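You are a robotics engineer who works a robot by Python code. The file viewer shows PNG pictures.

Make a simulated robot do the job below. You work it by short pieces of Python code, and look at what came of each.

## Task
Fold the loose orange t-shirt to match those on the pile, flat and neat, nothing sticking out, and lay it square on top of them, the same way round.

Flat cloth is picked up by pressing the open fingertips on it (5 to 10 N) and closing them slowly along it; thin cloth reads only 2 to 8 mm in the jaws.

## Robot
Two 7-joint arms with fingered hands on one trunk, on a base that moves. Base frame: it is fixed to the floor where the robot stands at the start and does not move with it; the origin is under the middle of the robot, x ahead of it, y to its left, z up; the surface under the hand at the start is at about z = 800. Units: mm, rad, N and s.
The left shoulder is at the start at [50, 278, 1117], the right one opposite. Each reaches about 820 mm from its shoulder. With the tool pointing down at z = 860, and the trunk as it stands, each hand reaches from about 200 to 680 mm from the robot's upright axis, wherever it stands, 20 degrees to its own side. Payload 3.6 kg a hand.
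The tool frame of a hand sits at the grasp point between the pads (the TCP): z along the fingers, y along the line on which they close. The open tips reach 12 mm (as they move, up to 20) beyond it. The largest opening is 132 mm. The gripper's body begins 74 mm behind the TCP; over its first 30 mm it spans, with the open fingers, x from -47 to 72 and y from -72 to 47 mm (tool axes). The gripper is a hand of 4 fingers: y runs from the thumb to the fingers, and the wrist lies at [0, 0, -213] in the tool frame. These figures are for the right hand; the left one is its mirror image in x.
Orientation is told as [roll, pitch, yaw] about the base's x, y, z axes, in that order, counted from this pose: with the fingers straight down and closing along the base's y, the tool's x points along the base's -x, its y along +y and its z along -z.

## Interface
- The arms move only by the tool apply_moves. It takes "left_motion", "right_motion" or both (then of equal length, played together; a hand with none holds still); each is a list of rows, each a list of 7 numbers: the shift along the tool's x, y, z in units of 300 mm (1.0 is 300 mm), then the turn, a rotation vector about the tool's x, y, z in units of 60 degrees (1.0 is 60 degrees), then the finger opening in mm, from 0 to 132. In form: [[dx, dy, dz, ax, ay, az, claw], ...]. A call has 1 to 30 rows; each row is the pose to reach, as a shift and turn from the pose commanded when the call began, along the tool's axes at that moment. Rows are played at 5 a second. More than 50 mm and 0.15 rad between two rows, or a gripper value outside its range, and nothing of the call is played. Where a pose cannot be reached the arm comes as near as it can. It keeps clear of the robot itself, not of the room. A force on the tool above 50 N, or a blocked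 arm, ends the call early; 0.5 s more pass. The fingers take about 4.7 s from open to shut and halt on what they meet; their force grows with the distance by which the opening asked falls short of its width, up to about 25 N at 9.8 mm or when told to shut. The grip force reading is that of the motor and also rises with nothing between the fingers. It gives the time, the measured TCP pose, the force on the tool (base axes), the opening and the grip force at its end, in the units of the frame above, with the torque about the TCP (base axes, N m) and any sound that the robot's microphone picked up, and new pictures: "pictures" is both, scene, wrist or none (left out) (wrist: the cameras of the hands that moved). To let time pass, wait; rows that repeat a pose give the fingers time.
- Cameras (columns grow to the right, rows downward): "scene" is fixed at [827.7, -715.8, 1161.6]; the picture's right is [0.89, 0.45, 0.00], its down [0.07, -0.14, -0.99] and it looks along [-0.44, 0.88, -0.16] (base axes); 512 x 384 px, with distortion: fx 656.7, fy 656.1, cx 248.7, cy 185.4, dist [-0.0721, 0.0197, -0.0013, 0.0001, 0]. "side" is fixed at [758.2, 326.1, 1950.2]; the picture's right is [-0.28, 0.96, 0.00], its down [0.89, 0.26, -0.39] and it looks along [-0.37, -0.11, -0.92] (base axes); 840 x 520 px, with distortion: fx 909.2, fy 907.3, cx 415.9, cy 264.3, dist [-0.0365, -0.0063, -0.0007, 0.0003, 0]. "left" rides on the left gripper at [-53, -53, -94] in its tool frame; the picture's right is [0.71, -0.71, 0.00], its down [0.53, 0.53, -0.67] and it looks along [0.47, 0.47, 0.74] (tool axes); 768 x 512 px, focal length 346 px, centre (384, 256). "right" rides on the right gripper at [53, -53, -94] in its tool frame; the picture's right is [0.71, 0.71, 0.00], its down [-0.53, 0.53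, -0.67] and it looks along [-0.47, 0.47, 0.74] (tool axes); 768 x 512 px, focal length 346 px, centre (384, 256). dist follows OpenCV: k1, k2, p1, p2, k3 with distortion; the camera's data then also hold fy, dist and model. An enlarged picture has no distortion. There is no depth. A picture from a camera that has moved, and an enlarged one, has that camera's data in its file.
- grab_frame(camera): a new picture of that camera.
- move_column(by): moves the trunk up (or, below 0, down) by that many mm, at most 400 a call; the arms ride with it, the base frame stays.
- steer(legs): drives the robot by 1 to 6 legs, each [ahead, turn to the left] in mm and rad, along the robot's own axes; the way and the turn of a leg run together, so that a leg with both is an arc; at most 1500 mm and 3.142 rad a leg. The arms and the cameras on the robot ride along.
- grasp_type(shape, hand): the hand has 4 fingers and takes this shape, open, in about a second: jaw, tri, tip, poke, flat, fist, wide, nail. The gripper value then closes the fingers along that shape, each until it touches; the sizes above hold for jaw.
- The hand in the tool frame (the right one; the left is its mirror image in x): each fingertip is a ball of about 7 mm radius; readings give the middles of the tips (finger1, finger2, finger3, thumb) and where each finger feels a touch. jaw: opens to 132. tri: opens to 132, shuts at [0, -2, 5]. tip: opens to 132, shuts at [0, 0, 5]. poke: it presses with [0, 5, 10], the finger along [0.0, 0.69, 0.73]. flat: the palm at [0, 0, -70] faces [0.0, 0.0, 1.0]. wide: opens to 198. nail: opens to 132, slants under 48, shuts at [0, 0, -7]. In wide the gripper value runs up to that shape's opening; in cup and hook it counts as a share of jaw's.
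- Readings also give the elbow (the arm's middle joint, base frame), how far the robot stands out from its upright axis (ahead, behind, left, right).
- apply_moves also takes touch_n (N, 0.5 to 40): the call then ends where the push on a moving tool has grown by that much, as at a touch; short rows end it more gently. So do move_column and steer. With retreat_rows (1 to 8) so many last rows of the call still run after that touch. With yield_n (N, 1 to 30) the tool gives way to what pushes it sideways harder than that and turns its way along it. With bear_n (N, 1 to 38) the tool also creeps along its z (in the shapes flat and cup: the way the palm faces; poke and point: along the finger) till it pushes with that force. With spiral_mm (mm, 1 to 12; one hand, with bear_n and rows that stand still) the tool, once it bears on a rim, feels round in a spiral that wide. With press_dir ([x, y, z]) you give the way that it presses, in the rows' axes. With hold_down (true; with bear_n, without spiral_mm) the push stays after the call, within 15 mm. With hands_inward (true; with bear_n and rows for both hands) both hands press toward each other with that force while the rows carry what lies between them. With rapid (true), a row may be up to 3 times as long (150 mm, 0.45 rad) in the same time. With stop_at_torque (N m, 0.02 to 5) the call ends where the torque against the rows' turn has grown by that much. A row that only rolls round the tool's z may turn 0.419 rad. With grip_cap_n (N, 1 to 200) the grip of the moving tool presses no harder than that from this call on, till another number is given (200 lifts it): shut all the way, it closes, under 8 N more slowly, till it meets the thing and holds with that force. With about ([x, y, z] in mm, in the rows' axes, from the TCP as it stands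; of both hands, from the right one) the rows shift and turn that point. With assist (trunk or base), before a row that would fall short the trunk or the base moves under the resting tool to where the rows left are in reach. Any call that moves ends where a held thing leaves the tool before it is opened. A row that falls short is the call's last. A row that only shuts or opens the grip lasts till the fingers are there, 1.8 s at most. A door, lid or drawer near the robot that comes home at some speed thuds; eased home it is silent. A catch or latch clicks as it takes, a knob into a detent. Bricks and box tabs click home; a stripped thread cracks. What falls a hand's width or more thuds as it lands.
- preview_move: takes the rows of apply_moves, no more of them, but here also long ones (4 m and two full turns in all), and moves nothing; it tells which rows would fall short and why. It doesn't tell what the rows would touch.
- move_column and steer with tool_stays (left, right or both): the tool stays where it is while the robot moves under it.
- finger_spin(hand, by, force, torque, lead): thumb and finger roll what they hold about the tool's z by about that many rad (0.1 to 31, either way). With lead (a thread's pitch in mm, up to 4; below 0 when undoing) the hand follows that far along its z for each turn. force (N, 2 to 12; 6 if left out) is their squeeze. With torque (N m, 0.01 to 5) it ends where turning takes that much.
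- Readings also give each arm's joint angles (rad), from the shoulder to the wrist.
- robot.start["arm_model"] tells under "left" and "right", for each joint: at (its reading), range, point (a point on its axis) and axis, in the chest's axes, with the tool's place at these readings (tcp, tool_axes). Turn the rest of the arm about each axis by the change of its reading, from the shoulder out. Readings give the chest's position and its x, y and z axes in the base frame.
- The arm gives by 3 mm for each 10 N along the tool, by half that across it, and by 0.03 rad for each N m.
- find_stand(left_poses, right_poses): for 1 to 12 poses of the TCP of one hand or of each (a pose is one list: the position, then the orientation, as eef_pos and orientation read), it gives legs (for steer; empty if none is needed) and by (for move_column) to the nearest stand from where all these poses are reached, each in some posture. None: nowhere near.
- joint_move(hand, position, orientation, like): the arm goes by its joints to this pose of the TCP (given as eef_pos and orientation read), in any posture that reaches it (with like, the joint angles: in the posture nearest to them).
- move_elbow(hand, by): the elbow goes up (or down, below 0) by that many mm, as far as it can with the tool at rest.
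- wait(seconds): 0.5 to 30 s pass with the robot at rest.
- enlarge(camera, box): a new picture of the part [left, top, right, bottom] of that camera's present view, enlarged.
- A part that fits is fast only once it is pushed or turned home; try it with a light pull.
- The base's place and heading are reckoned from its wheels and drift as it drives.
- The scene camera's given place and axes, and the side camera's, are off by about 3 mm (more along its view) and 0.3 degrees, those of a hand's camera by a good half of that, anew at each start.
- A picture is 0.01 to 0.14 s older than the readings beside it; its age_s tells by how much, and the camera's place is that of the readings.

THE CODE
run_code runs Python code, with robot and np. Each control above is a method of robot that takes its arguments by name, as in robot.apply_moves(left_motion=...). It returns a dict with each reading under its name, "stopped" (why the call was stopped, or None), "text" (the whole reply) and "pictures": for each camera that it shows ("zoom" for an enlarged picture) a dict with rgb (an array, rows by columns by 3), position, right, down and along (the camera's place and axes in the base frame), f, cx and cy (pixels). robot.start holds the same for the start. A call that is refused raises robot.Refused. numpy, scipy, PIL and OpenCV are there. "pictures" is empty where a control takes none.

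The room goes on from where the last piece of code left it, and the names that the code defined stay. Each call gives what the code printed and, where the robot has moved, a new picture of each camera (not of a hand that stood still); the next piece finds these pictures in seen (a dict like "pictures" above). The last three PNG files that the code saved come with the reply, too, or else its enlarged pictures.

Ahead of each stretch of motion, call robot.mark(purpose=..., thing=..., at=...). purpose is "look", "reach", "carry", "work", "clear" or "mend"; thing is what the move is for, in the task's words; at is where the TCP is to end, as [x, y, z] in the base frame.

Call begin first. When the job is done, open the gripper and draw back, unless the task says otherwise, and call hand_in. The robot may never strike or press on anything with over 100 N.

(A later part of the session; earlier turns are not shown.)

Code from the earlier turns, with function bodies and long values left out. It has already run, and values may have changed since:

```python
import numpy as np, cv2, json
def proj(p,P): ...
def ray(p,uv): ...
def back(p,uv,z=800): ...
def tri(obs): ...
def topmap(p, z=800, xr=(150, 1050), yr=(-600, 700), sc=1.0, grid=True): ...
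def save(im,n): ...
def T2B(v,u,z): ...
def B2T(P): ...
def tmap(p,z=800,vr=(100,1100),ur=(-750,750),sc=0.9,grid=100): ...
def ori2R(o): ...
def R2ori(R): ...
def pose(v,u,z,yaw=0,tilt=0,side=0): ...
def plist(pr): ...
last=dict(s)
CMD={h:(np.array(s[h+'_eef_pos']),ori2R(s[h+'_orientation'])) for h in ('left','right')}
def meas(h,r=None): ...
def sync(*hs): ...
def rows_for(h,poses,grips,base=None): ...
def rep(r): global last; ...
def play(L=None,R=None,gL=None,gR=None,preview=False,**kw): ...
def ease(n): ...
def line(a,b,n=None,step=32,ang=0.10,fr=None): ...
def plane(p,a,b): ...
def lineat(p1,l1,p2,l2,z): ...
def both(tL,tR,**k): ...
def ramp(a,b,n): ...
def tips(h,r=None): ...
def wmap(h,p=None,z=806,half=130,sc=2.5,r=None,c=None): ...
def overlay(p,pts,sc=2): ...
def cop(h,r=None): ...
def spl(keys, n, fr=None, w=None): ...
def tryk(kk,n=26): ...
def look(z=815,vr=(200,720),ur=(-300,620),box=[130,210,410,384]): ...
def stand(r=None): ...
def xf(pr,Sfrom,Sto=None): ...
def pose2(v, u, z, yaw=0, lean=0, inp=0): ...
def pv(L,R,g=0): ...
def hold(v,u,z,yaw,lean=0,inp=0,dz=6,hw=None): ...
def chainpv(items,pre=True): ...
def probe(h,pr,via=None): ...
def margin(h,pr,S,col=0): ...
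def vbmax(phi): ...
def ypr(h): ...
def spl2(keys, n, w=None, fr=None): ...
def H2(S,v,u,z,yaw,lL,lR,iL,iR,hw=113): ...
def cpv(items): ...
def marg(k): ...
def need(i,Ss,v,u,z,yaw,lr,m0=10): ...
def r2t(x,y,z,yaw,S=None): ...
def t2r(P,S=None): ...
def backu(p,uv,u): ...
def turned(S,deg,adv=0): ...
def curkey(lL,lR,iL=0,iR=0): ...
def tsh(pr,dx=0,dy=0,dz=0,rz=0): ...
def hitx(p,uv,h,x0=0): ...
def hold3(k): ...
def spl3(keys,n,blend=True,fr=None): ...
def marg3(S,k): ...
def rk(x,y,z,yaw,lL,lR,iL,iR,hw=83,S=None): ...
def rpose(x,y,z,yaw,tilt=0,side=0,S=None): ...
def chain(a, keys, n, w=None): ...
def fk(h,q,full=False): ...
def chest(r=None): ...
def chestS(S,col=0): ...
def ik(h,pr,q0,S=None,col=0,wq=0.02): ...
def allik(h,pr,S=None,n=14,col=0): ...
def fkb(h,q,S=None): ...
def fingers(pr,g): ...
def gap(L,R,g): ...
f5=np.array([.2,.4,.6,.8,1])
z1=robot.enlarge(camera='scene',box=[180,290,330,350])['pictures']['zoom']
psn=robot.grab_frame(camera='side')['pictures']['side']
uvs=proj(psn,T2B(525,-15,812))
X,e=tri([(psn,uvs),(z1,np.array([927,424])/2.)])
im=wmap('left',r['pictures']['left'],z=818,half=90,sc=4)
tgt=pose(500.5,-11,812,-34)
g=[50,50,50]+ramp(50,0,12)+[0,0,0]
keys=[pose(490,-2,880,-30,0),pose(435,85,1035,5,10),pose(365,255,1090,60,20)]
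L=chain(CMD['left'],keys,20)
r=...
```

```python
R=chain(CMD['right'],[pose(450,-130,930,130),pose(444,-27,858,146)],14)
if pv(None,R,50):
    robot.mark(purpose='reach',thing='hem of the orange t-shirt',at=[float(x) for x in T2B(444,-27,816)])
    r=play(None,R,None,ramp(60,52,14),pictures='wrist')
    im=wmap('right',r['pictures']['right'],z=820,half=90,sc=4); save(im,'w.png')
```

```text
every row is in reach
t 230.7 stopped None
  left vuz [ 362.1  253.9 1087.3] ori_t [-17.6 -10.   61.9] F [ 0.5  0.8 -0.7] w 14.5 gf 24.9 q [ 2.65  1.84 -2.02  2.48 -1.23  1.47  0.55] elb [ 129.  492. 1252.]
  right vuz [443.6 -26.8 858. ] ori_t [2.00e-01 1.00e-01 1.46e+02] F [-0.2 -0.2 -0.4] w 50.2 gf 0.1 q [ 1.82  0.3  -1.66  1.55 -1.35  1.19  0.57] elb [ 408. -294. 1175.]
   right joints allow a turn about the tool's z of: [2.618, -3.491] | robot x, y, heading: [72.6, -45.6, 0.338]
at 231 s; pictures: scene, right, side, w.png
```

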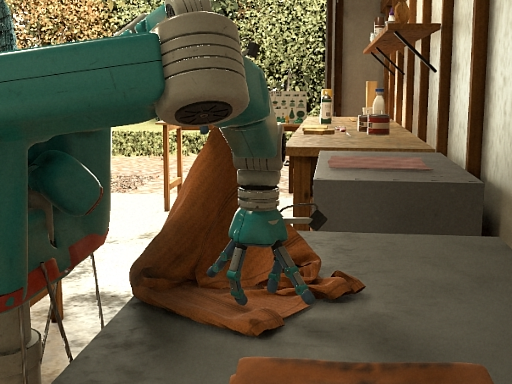

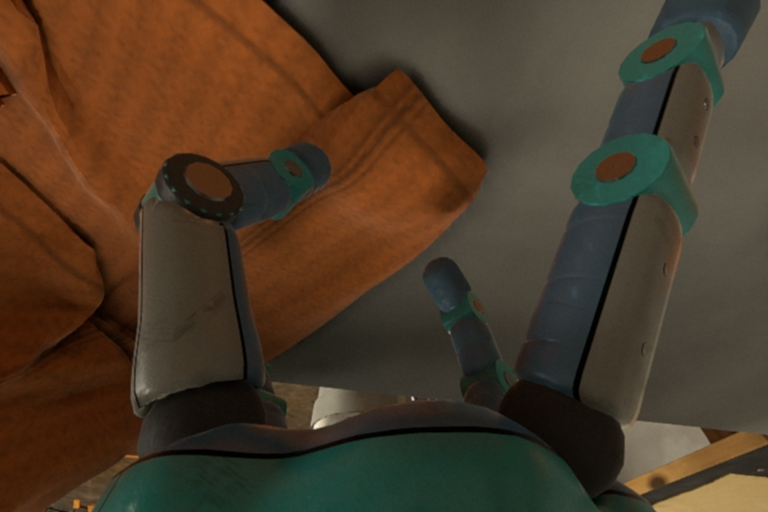

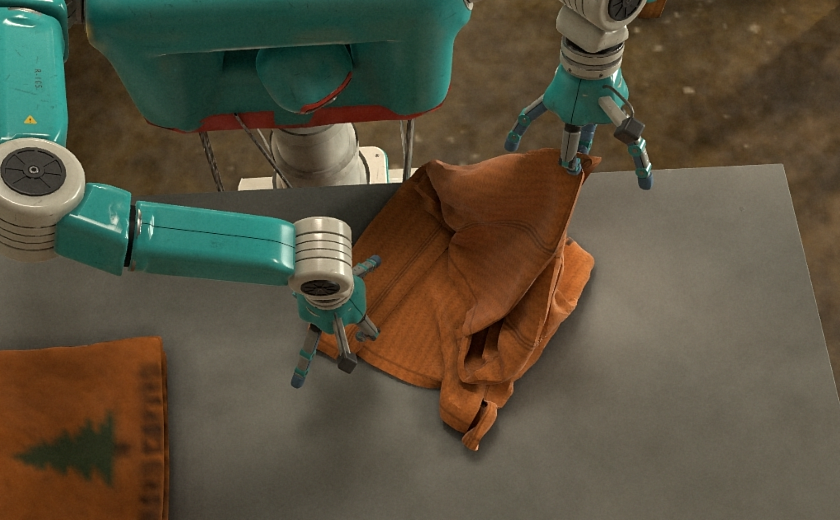

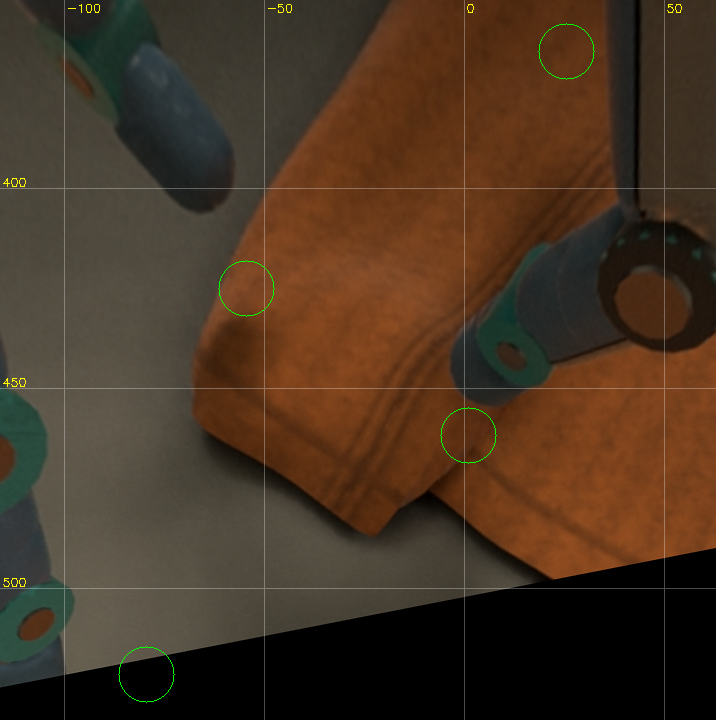

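```python
r=play(None,line(CMD['right'],pose(444,-14,821,146),4),None,52)
g=[52,52,52]+ramp(52,0,12)+[0,0,0]
robot.mark(purpose='work',thing='hem of the orange t-shirt',at=[float(x) for x in T2B(444,-14,816)])
r=play(None,[CMD['right']]*len(g),None,g,bear_n=7.5,pictures='wrist')
print(last['right_fingertips'])
```

```text
t 231.9 stopped None
  left vuz [ 362.1  253.9 1087.4] ori_t [-17.6 -10.   61.9] F [ 0.7  0.7 -0.6] w 14.5 gf 25.8 q [ 2.65  1.84 -2.02  2.48 -1.23  1.47  0.55] elb [ 129.  492. 1252.]
  right vuz [443.1 -14.1 821. ] ori_t [2.00e-01 1.00e-01 1.46e+02] F [ 0.2 -0.2 -0.2] w 50.2 gf 0.1 q [ 1.77  0.22 -1.7   1.48 -1.4   1.15  0.57] elb [ 408. -277. 1150.]
   right joints allow a turn about the tool's z of: [2.443, -3.491] | robot x, y, heading: [72.6, -45.6, 0.338]
t 238.9 stopped None
  left vuz [ 361.7  253.9 1087.5] ori_t [-17.6 -10.   61.9] F [ 0.6  0.8 -0.6] w 14.5 gf 24.8 q [ 2.65  1.84 -2.02  2.48 -1.23  1.47  0.55] elb [ 129.  492. 1252.]
  right vuz [443.6 -13.3 812.8] ori_t [-2.00e-01 -1.00e-01  1.46e+02] F [0.5 0.7 7.5] w 16.8 gf 25.0 q [ 1.75  0.21 -1.71  1.47 -1.41  1.13  0.57] elb [ 408. -277. 1144.]
   right joints allow a turn about the tool's z of: [2.443, -3.491] | robot x, y, heading: [72.6, -45.6, 0.338]
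[[76.4, 0.1, 3.6], [-0.1, 5.3, -0.3], [-78.1, -0.5, 1.8], [-0.5, -10.6, 3.0]]
at 239 s; pictures: scene, right, side
```

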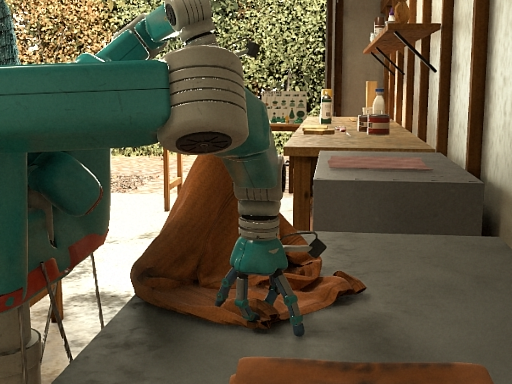

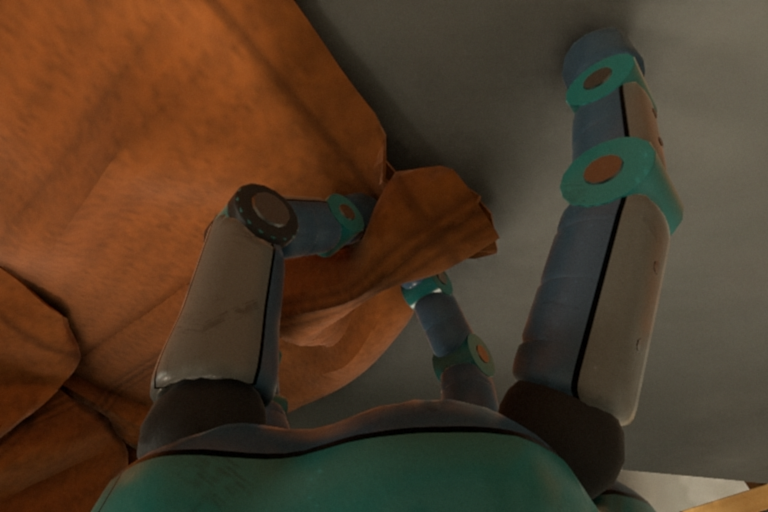

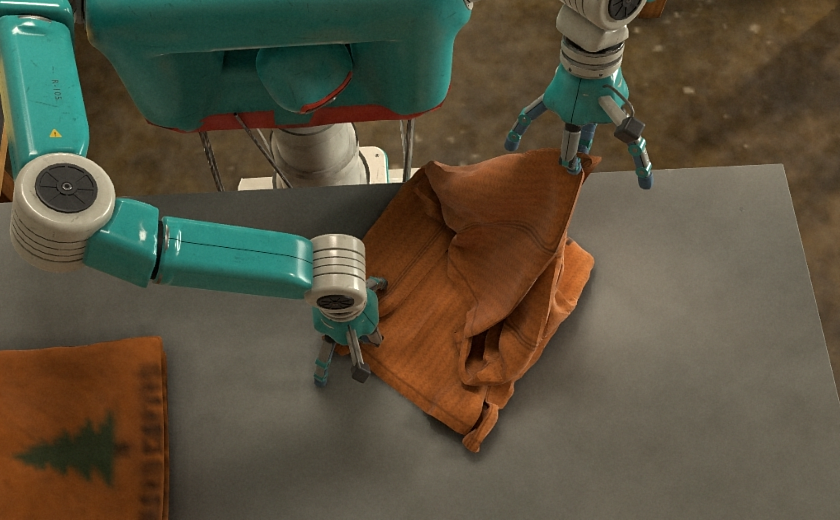

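```python
tL=pose(290,468,1325,90,35); tR=pose(300,-162,1325,90,35)
L=chain(CMD['left'],[pose(345,340,1170,72,25),tL],24)
R=chain(CMD['right'],[pose(435,-35,900,136,5),pose(370,-115,1140,108,25),tR],24)
print([int(np.linalg.norm(a[0]-b[0])) for a,b in zip(L,R)])
if pv(L,R,0):
    robot.mark(purpose='mend',thing='orange t-shirt, hung by one side to fall open',at=[float(x) for x in tL[0]])
    r=play(L,R,0,0)
```

```text
[394, 395, 397, 400, 405, 411, 420, 429, 441, 453, 467, 481, 496, 511, 526, 541, 555, 568, 581, 593, 604, 614, 622, 630]
every row is in reach
t 244.4 stopped None
  left vuz [ 285.5  465.7 1323. ] ori_t [-35.3  -0.3  89.9] F [ 0.9  0.1 -0.4] w 14.5 gf 25.2 q [ 1.55  2.17 -0.44  1.6  -1.09  2.01  0.18] elb [  32.  488. 1241.]
  right vuz [ 299.3 -161.7 1321.7] ori_t [-34.9   0.2  89.9] F [ 0.1  1.2 -1.2] w 15.4 gf 24.9 q [ 2.75  0.99 -1.29  1.84 -0.93  1.78  1.54] elb [ 195. -439. 1419.]
   left joints allow a turn about the tool's z of: [3.142, -2.967] | right joints allow a turn about the tool's z of: [1.571, -4.712] | robot x, y, heading: [72.6, -45.6, 0.338]
at 244 s; pictures: scene, right, left, side
```

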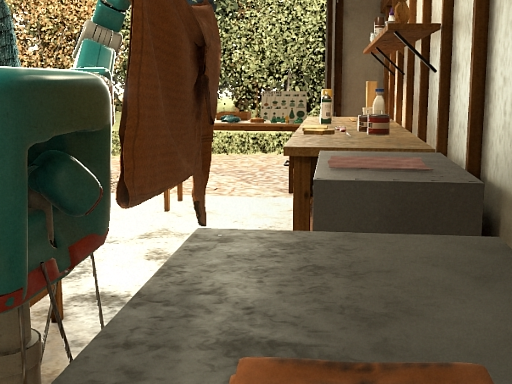

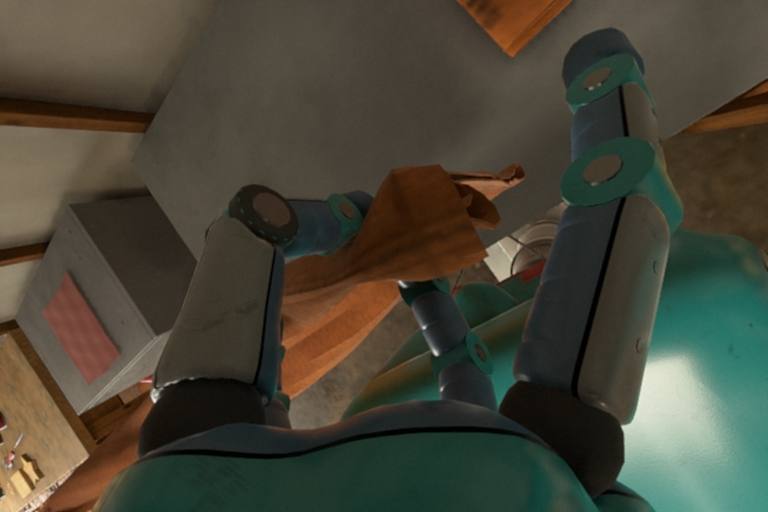

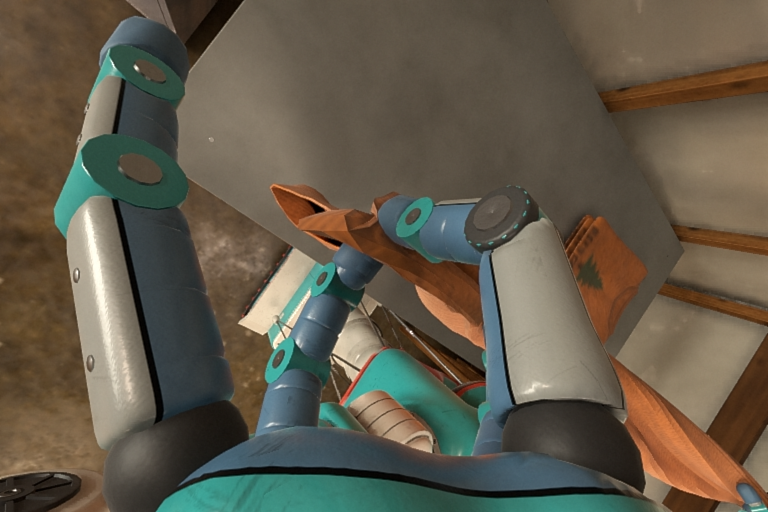

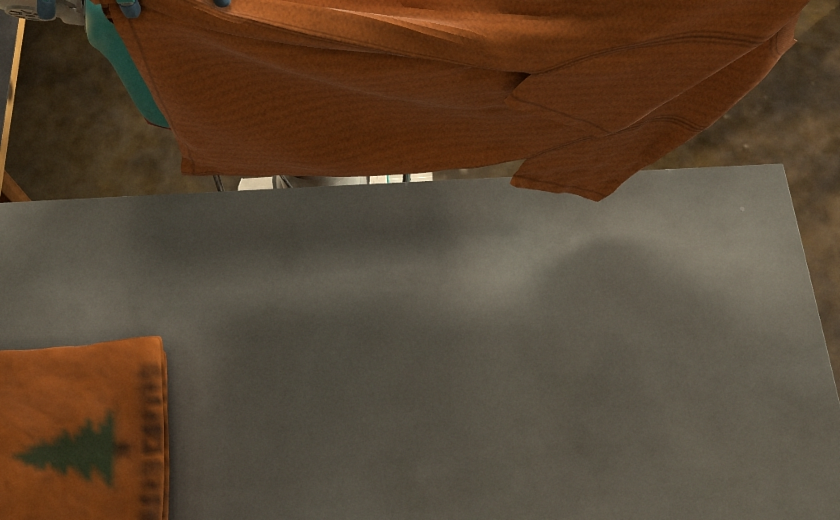

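```python
L=chain(CMD['left'],[pose(250,476,1265,90,33),pose(330,476,1170,90,33),pose(490,478,1005,92,32),pose(645,478,850,94,28)],28)
R=chain(CMD['right'],[pose(262,-166,1255,90,33),pose(345,-166,1160,90,33),pose(520,-163,1000,92,32),pose(685,-162,858,94,30)],28)
if pv(L,R,0):
    robot.mark(purpose='mend',thing='orange t-shirt, laid out flat again',at=[float(x) for x in L[-1][0]])
    r=play(L,R,0,0)
    look(z=806,vr=(150,720),ur=(-300,620),box=[110,170,420,384])
```

```text
every row is in reach
t 251.8 stopped None
  left vuz [642.2 478.6 849.6] ori_t [-28.2   1.9  93.7] F [ 0.6 -0.3  0.1] w 14.5 gf 25.0 q [ 1.32  1.39 -1.64  1.26 -1.35  0.68  0.19] elb [ 271.  473. 1143.]
  right vuz [ 685.  -161.8  854.8] ori_t [-30.    2.1  93.6] F [-0.5  1.  -0.8] w 14.2 gf 11.6 q [ 1.71  0.51 -1.8   1.29 -1.83  0.92  1.24] elb [ 414. -371. 1155.]
   left joints allow a turn about the tool's z of: [3.142, -3.142] | right joints allow a turn about the tool's z of: [2.269, -4.189] | robot x, y, heading: [72.6, -45.6, 0.338]
at 252 s; pictures: scene, right, left, side, m.png, z.png
```

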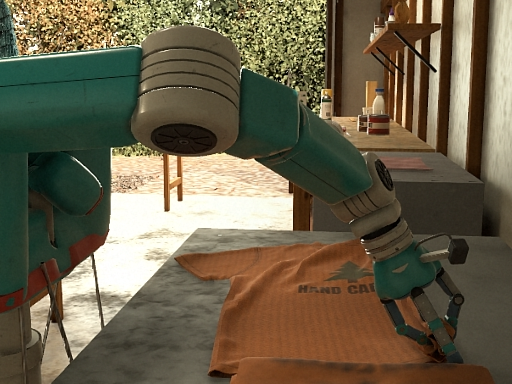

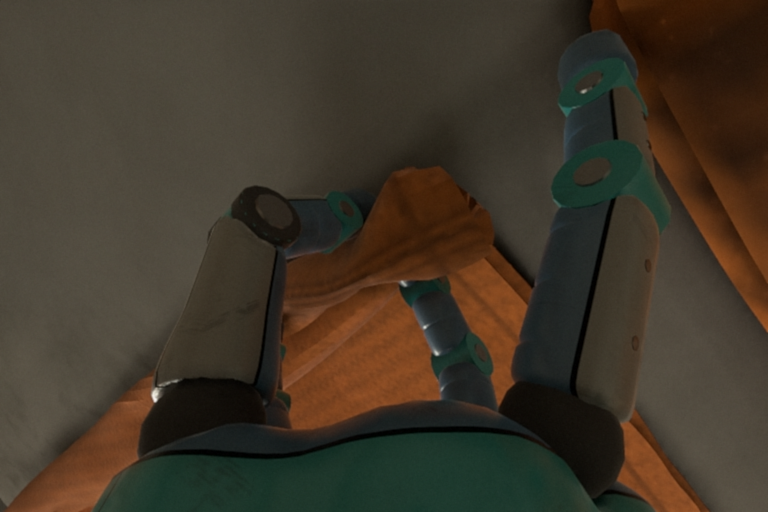

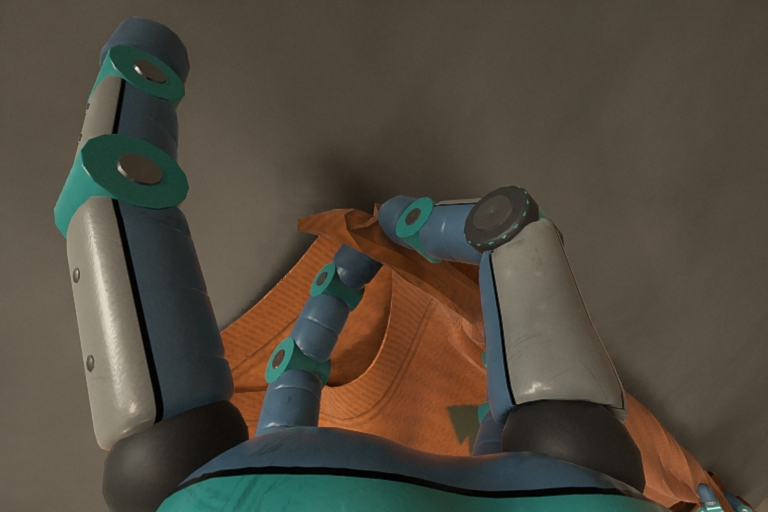

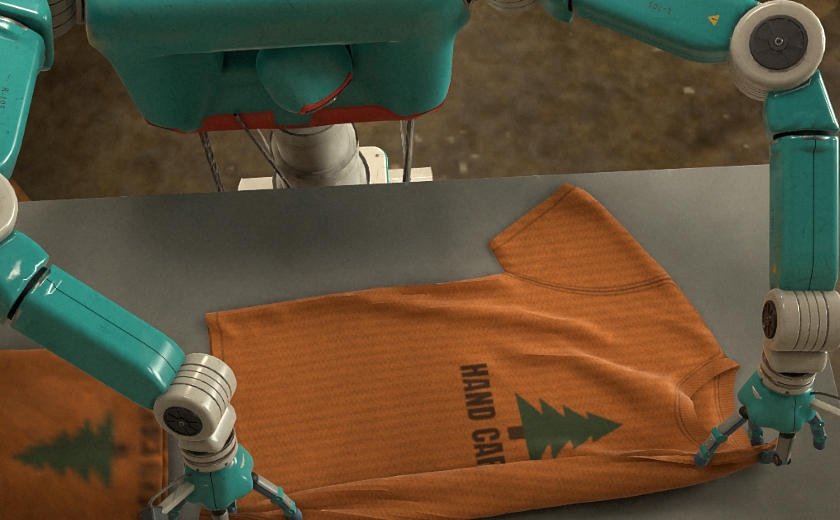

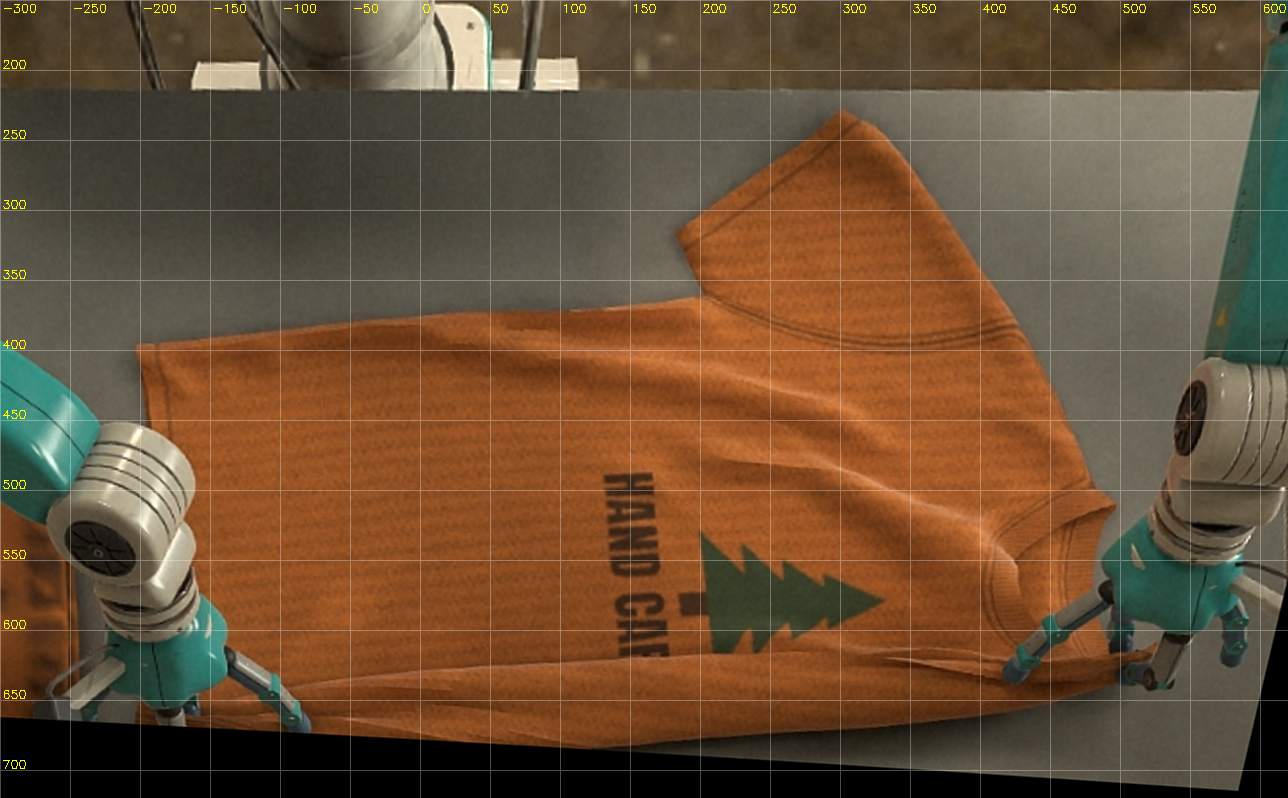

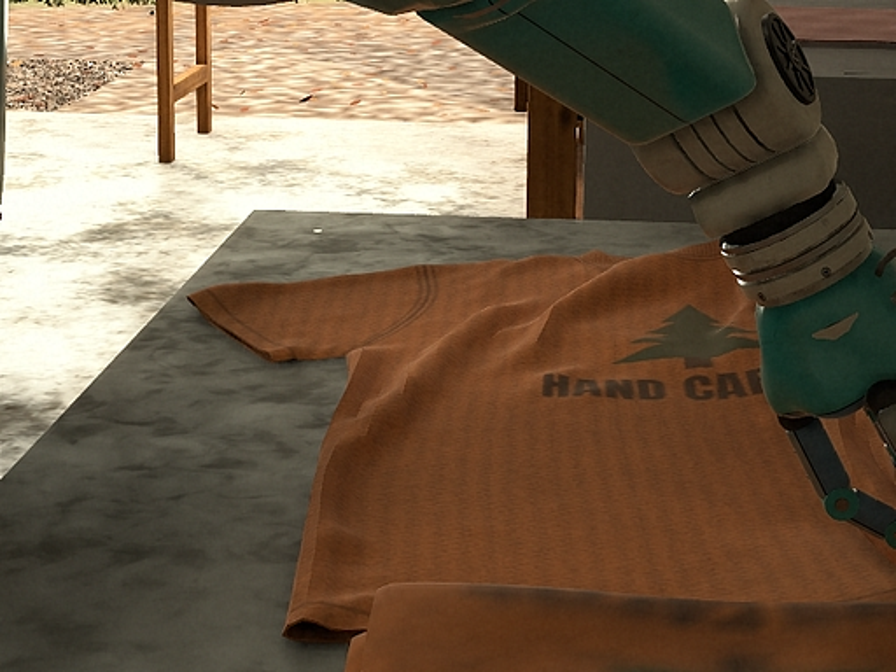

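```python
L1=pose(652,474,846,94,28); R1=pose(695,-146,856,94,30)
L=line(CMD['left'],L1,fr=f5)+chain(L1,[pose(668,470,885,94,28),pose(600,455,915,94,18),pose(455,428,862,94,3)],18)
R=line(CMD['right'],R1,fr=f5)+chain(R1,[pose(710,-135,898,94,30),pose(640,-115,930,94,20),pose(500,-105,905,94,3)],18)
g=[20,28,36,42,44]+[44]*4+ramp(44,58,14)
if pv(L,R,44):
    robot.mark(purpose='reach',thing='fold line of the orange t-shirt',at=[float(x) for x in T2B(455,428,808)])
    r=play(L,R,g,g,pictures='wrist')
    save(wmap('left',r['pictures']['left'],z=800,half=110,sc=3.2),'w.png')
    look(z=803,vr=(150,720),ur=(-300,620),box=[150,200,500,384])
```

```text
every row is in reach
t 257.4 stopped None
  left vuz [453.2 427.8 860.1] ori_t [-3.2  0.  94.3] F [-0.2  0.5 -0.5] w 57.1 gf 0.0 q [ 1.4   1.71 -1.67  1.87 -1.44  1.1   0.49] elb [ 186.  503. 1188.]
  right vuz [ 500.3 -105.4  901.6] ori_t [-3.1  0.3 94. ] F [ 0.1  0.2 -0.3] w 57.7 gf 0.1 q [ 1.83  0.55 -1.64  1.63 -1.37  1.24  1.32] elb [ 406. -370. 1200.]
   left joints allow a turn about the tool's z of: [3.491, -2.443] | right joints allow a turn about the tool's z of: [1.745, -4.189] | robot x, y, heading: [72.6, -45.6, 0.338]
at 257 s; pictures: scene, right, left, side, w.png, m.png, z.png
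```

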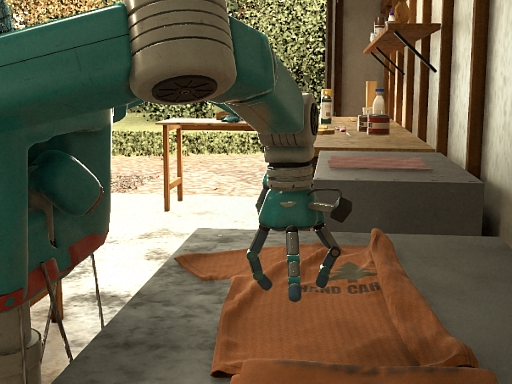

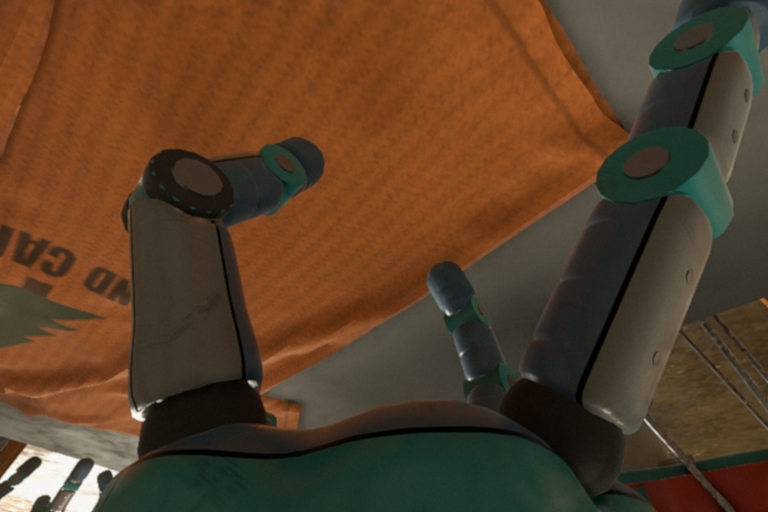

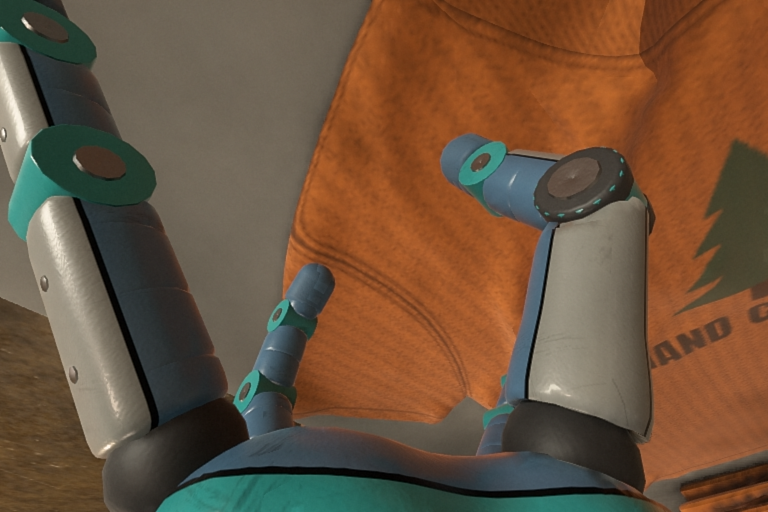

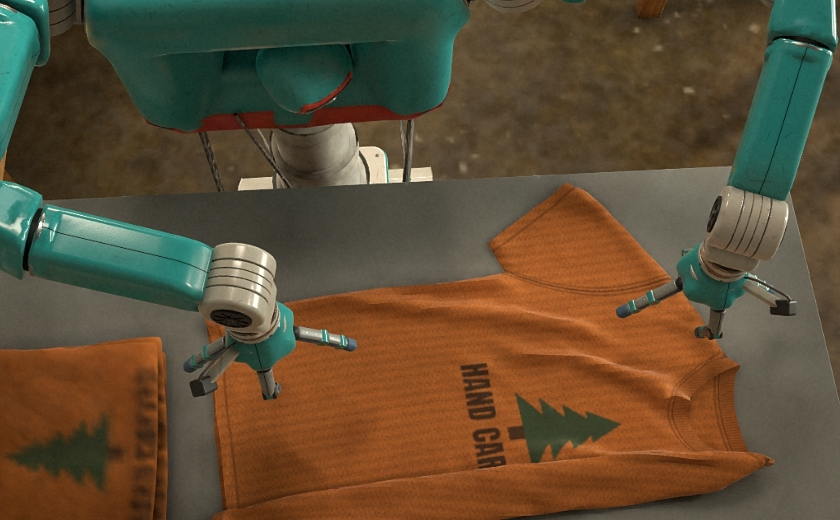

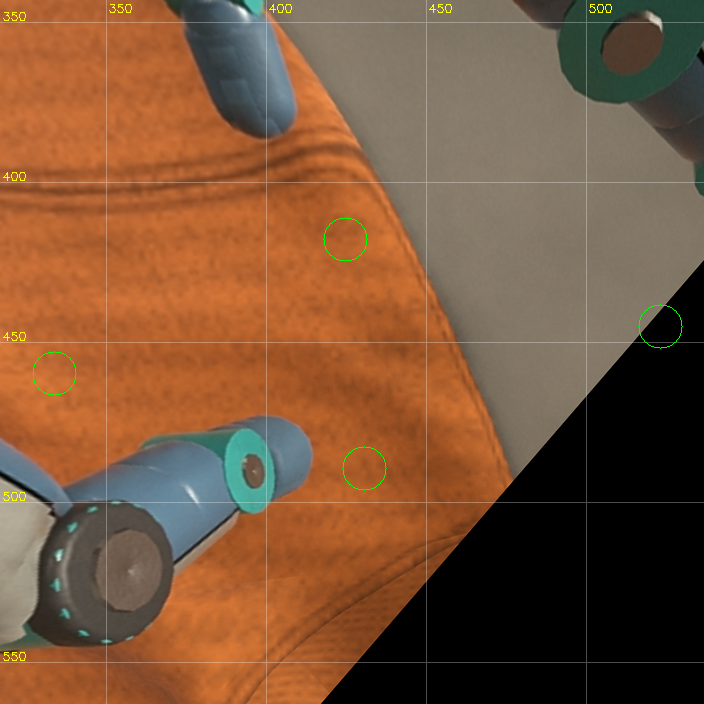

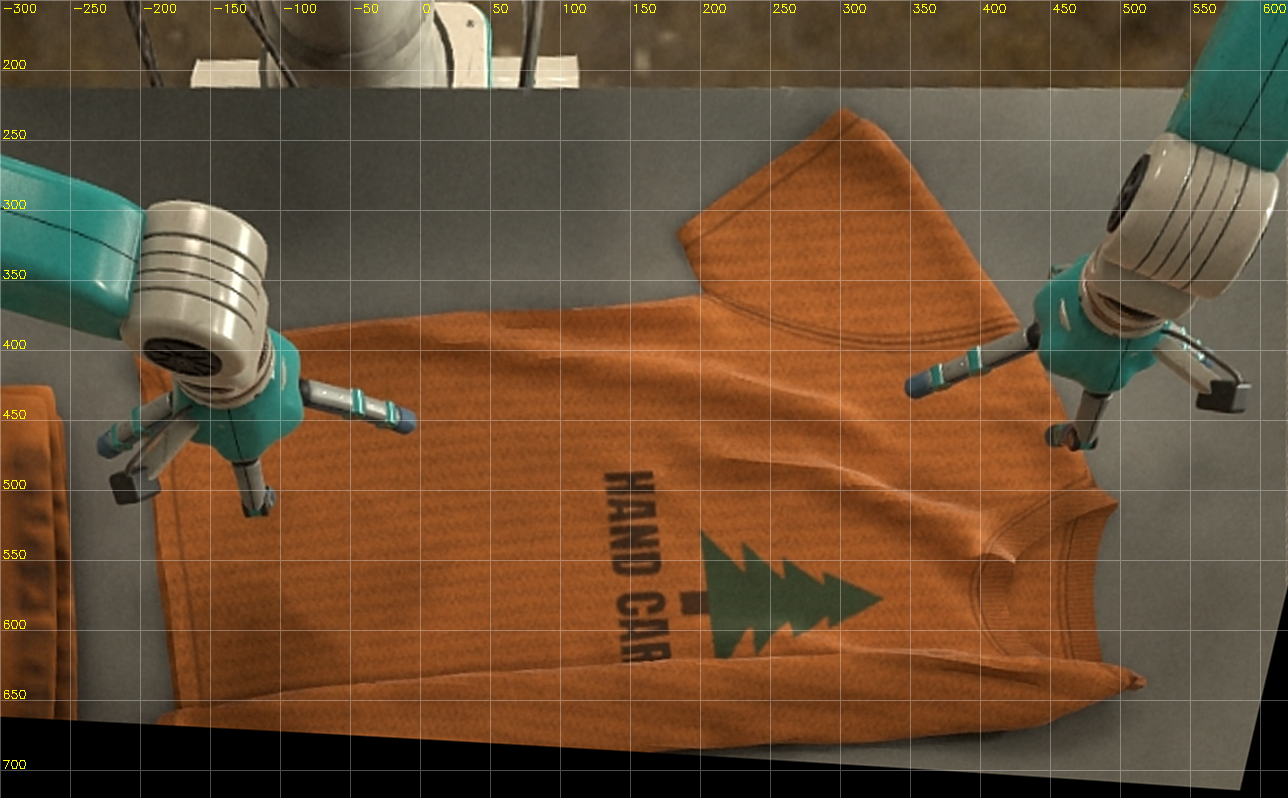

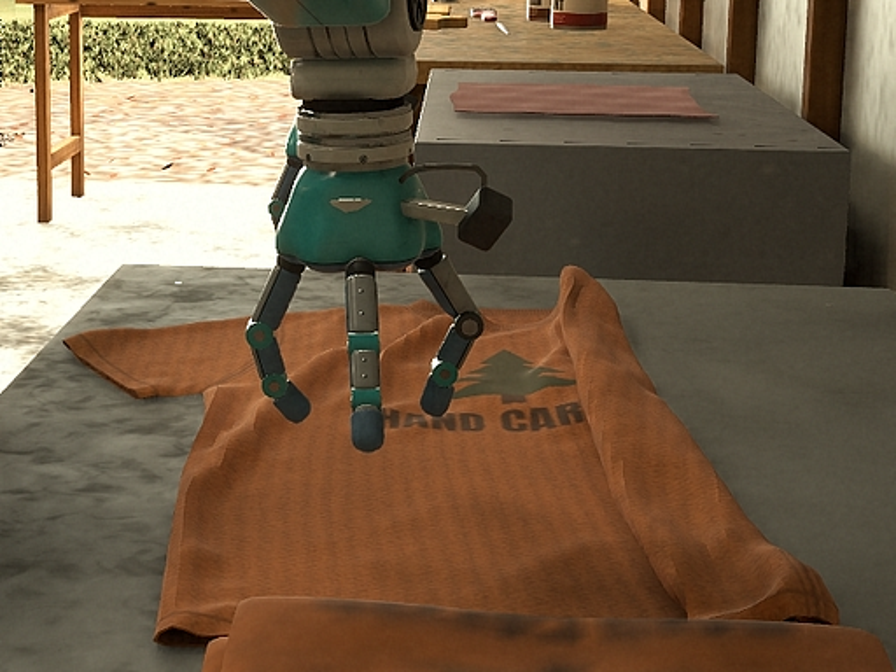

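```python
robot.mark(purpose='work',thing='shoulder of the orange t-shirt',at=[float(x) for x in T2B(454,428,806)])
r=play(line(CMD['left'],pose(454,428,812,94),5),None,ramp(58,50,5))
g=[50,50,50]+ramp(50,0,12)+[0,0,0]
r=play([CMD['left']]*len(g),None,g,bear_n=7.5)
print(last['left_fingertips'])
L=chain(CMD['left'],[pose(450,440,824,94),pose(432,496,830,94)],7)
r=play(L,None,0,pictures='wrist')
pr=robot.grab_frame(camera='right')['pictures']['right']
save(wmap('right',pr,z=806,half=130,sc=2.8,c=np.array([480,-110,0])),'w.png')
look(z=803,vr=(150,720),ur=(-300,620),box=[150,200,500,384])
```

```text
t 258.9 stopped None
  left vuz [452.2 428.  810.1] ori_t [-0.3  0.1 94.3] F [-0.2 -0.2 -0.2] w 51.3 gf 5.3 q [ 1.37  1.61 -1.78  1.8  -1.44  1.01  0.47] elb [ 211.  498. 1173.]
  right vuz [ 500.1 -105.5  901.5] ori_t [-3.2  0.4 94. ] F [-0.1  0.1 -0.4] w 57.7 gf 0.0 q [ 1.83  0.55 -1.64  1.64 -1.37  1.24  1.32] elb [ 406. -370. 1199.]
   left joints allow a turn about the tool's z of: [3.491, -2.443] | robot x, y, heading: [72.6, -45.6, 0.338]
t 264.4 stopped None
  left vuz [453.1 427.9 804.9] ori_t [-0.6  0.2 94.3] F [0.8 0.7 6.8] w 15.7 gf 24.8 q [ 1.35  1.61 -1.78  1.79 -1.45  1.    0.48] elb [ 213.  497. 1170.]
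  right vuz [ 499.9 -105.6  901.5] ori_t [-3.1  0.3 94. ] F [-0.1  0.1 -0.5] w 57.7 gf 0.0 q [ 1.83  0.55 -1.64  1.64 -1.37  1.24  1.32] elb [ 406. -370. 1199.]
   left joints allow a turn about the tool's z of: [3.491, -2.443] | robot x, y, heading: [72.6, -45.6, 0.338]
[[-81.3, 0.4, 1.5], [0.8, 7.2, 1.0], [77.4, -0.7, 3.2], [0.0, -7.2, 2.7]]
t 266.3 stopped None
  left vuz [431.8 496.  826.8] ori_t [ 0.2 -0.2 94. ] F [-0.  -0.6 -0.7] w 15.7 gf 25.2 q [ 1.32  1.73 -1.75  1.7  -1.35  1.05  0.23] elb [ 178.  506. 1181.]
  right vuz [ 500.2 -105.4  901.4] ori_t [-3.1  0.4 94. ] F [-0.2 -0.2 -0.4] w 57.7 gf 0.0 q [ 1.83  0.55 -1.64  1.64 -1.37  1.24  1.32] elb [ 406. -370. 1199.]
   left joints allow a turn about the tool's z of: [3.142, -2.793] | robot x, y, heading: [72.6, -45.6, 0.338]
at 266 s; pictures: scene, left, side, w.png, m.png, z.png
```

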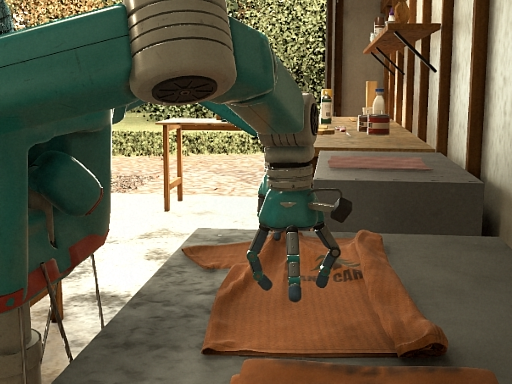

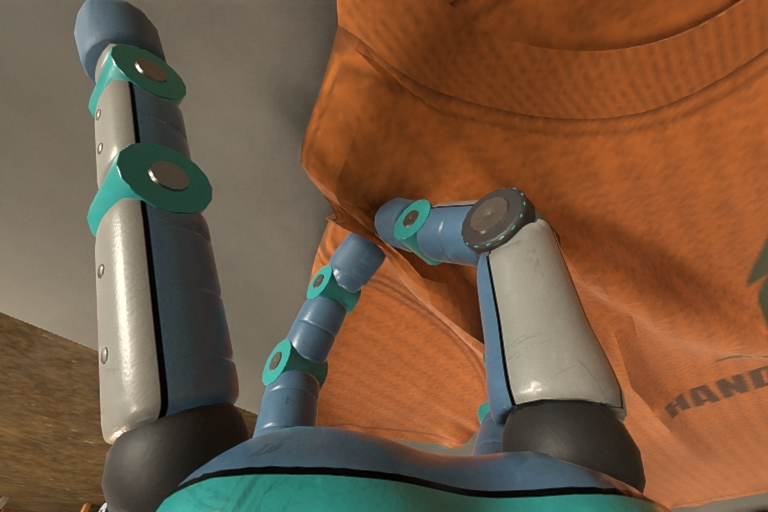

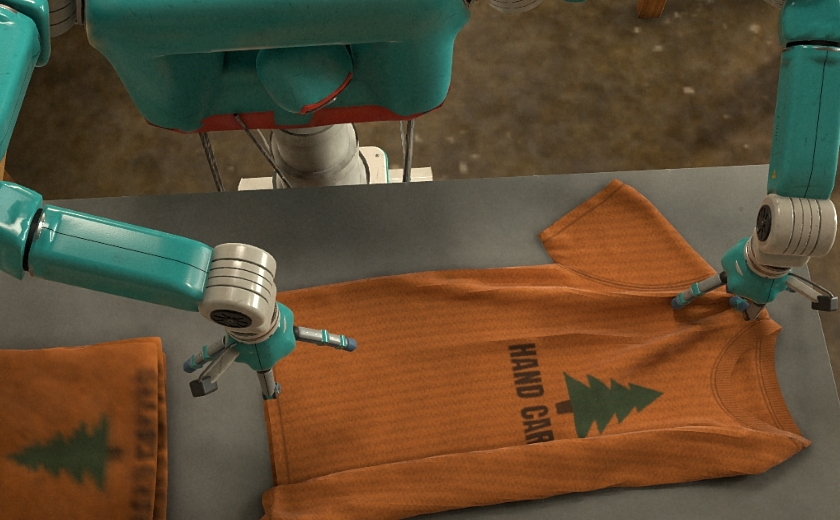

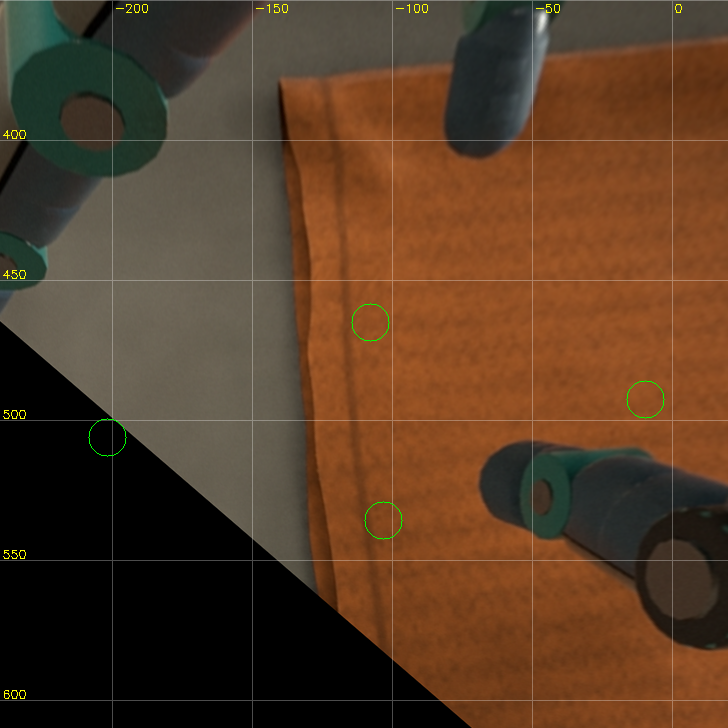

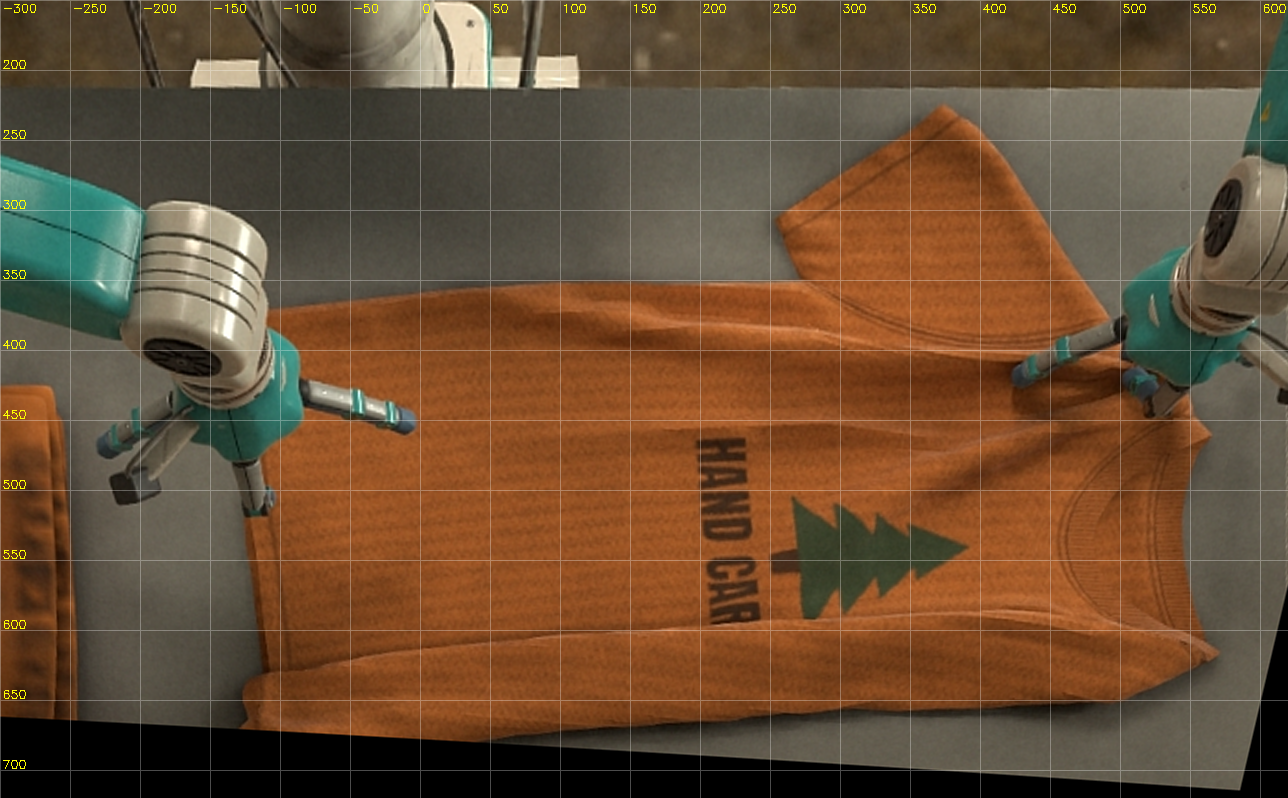

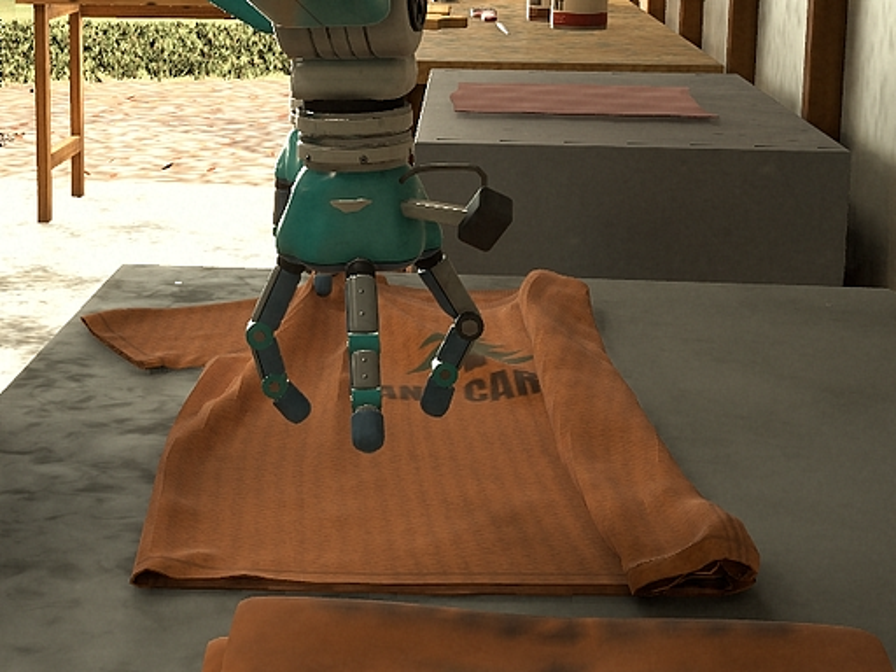

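```python
zl=robot.enlarge(camera='left',box=[290,150,500,350])['pictures']['zoom']; save(np.clip((zl['rgb']/255.)**0.7*255,0,255).astype(np.uint8),'a.png')
zs=robot.enlarge(camera='side',box=[660,250,820,370])['pictures']['zoom']; save(np.clip((zs['rgb']/255.)**0.7*255,0,255).astype(np.uint8),'b.png')
print(last['left_fingertips'],[ (k,last[k]) for k in last if 'touch' in k])
```

```text
[[-82.1, -0.3, 2.3], [0.8, 7.2, 1.0], [76.1, -0.4, 3.3], [0.0, -7.2, 2.7]] []
at 266 s; pictures: a.png, b.png
```

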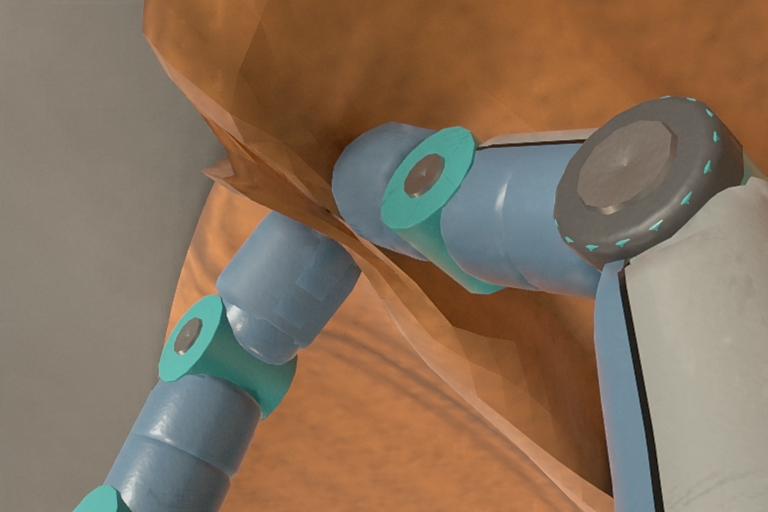

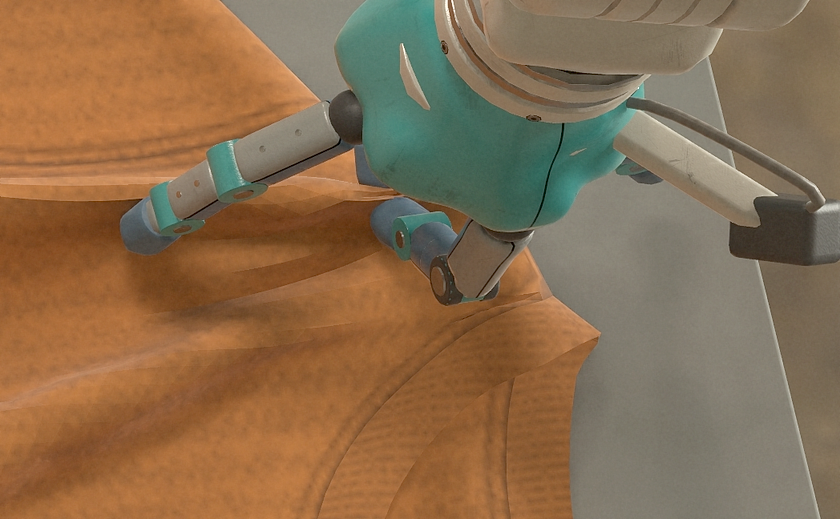

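```python
robot.mark(purpose='reach',thing='hem of the orange t-shirt',at=[float(x) for x in T2B(484,-102,814)])
r=play(None,line(CMD['right'],pose(484,-102,821,94),6),None,ramp(58,54,6))
g=[54,54,54]+ramp(54,0,13)+[0,0,0]
robot.mark(purpose='work',thing='hem of the orange t-shirt',at=[float(x) for x in T2B(484,-102,813)])
r=play(None,[CMD['right']]*len(g),None,g,bear_n=7.5)
print(last['right_fingertips'])
zr=robot.enlarge(camera='right',box=[260,130,520,350])['pictures']['zoom']; save(np.clip((zr['rgb']/255.)**0.7*255,0,255).astype(np.uint8),'a.png')
```

```text
t 268.2 stopped None
  left vuz [431.5 495.8 826.8] ori_t [ 0.2 -0.3 94. ] F [-0.1 -0.5 -0.5] w 15.7 gf 24.7 q [ 1.32  1.73 -1.75  1.7  -1.35  1.05  0.23] elb [ 178.  506. 1181.]
  right vuz [ 484.2 -103.2  817.6] ori_t [-0.1  0.3 94.1] F [ 0.3  0.1 -0.2] w 53.9 gf 0.1 q [ 1.7   0.47 -1.71  1.6  -1.46  1.15  1.35] elb [ 415. -358. 1148.]
   right joints allow a turn about the tool's z of: [1.92, -4.363] | robot x, y, heading: [72.6, -45.6, 0.338]
t 274.5 stopped None
  left vuz [431.  496.  826.7] ori_t [ 0.2 -0.3 94. ] F [ 0.1 -0.3 -0.4] w 15.7 gf 24.8 q [ 1.32  1.73 -1.75  1.7  -1.35  1.05  0.23] elb [ 178.  506. 1181.]
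  right vuz [ 485.  -101.6  811.7] ori_t [-0.3  0.  94.1] F [ 0.8 -0.5  7.8] w 16.8 gf 25.2 q [ 1.68  0.46 -1.72  1.59 -1.47  1.14  1.35] elb [ 416. -357. 1144.]
   right joints allow a turn about the tool's z of: [1.92, -4.363] | robot x, y, heading: [72.6, -45.6, 0.338]
[[82.0, 0.0, 2.3], [0.0, 5.5, -0.4], [-78.0, 0.1, 1.3], [-0.2, -7.6, 1.1]]
at 275 s; pictures: scene, right, side, a.png
```

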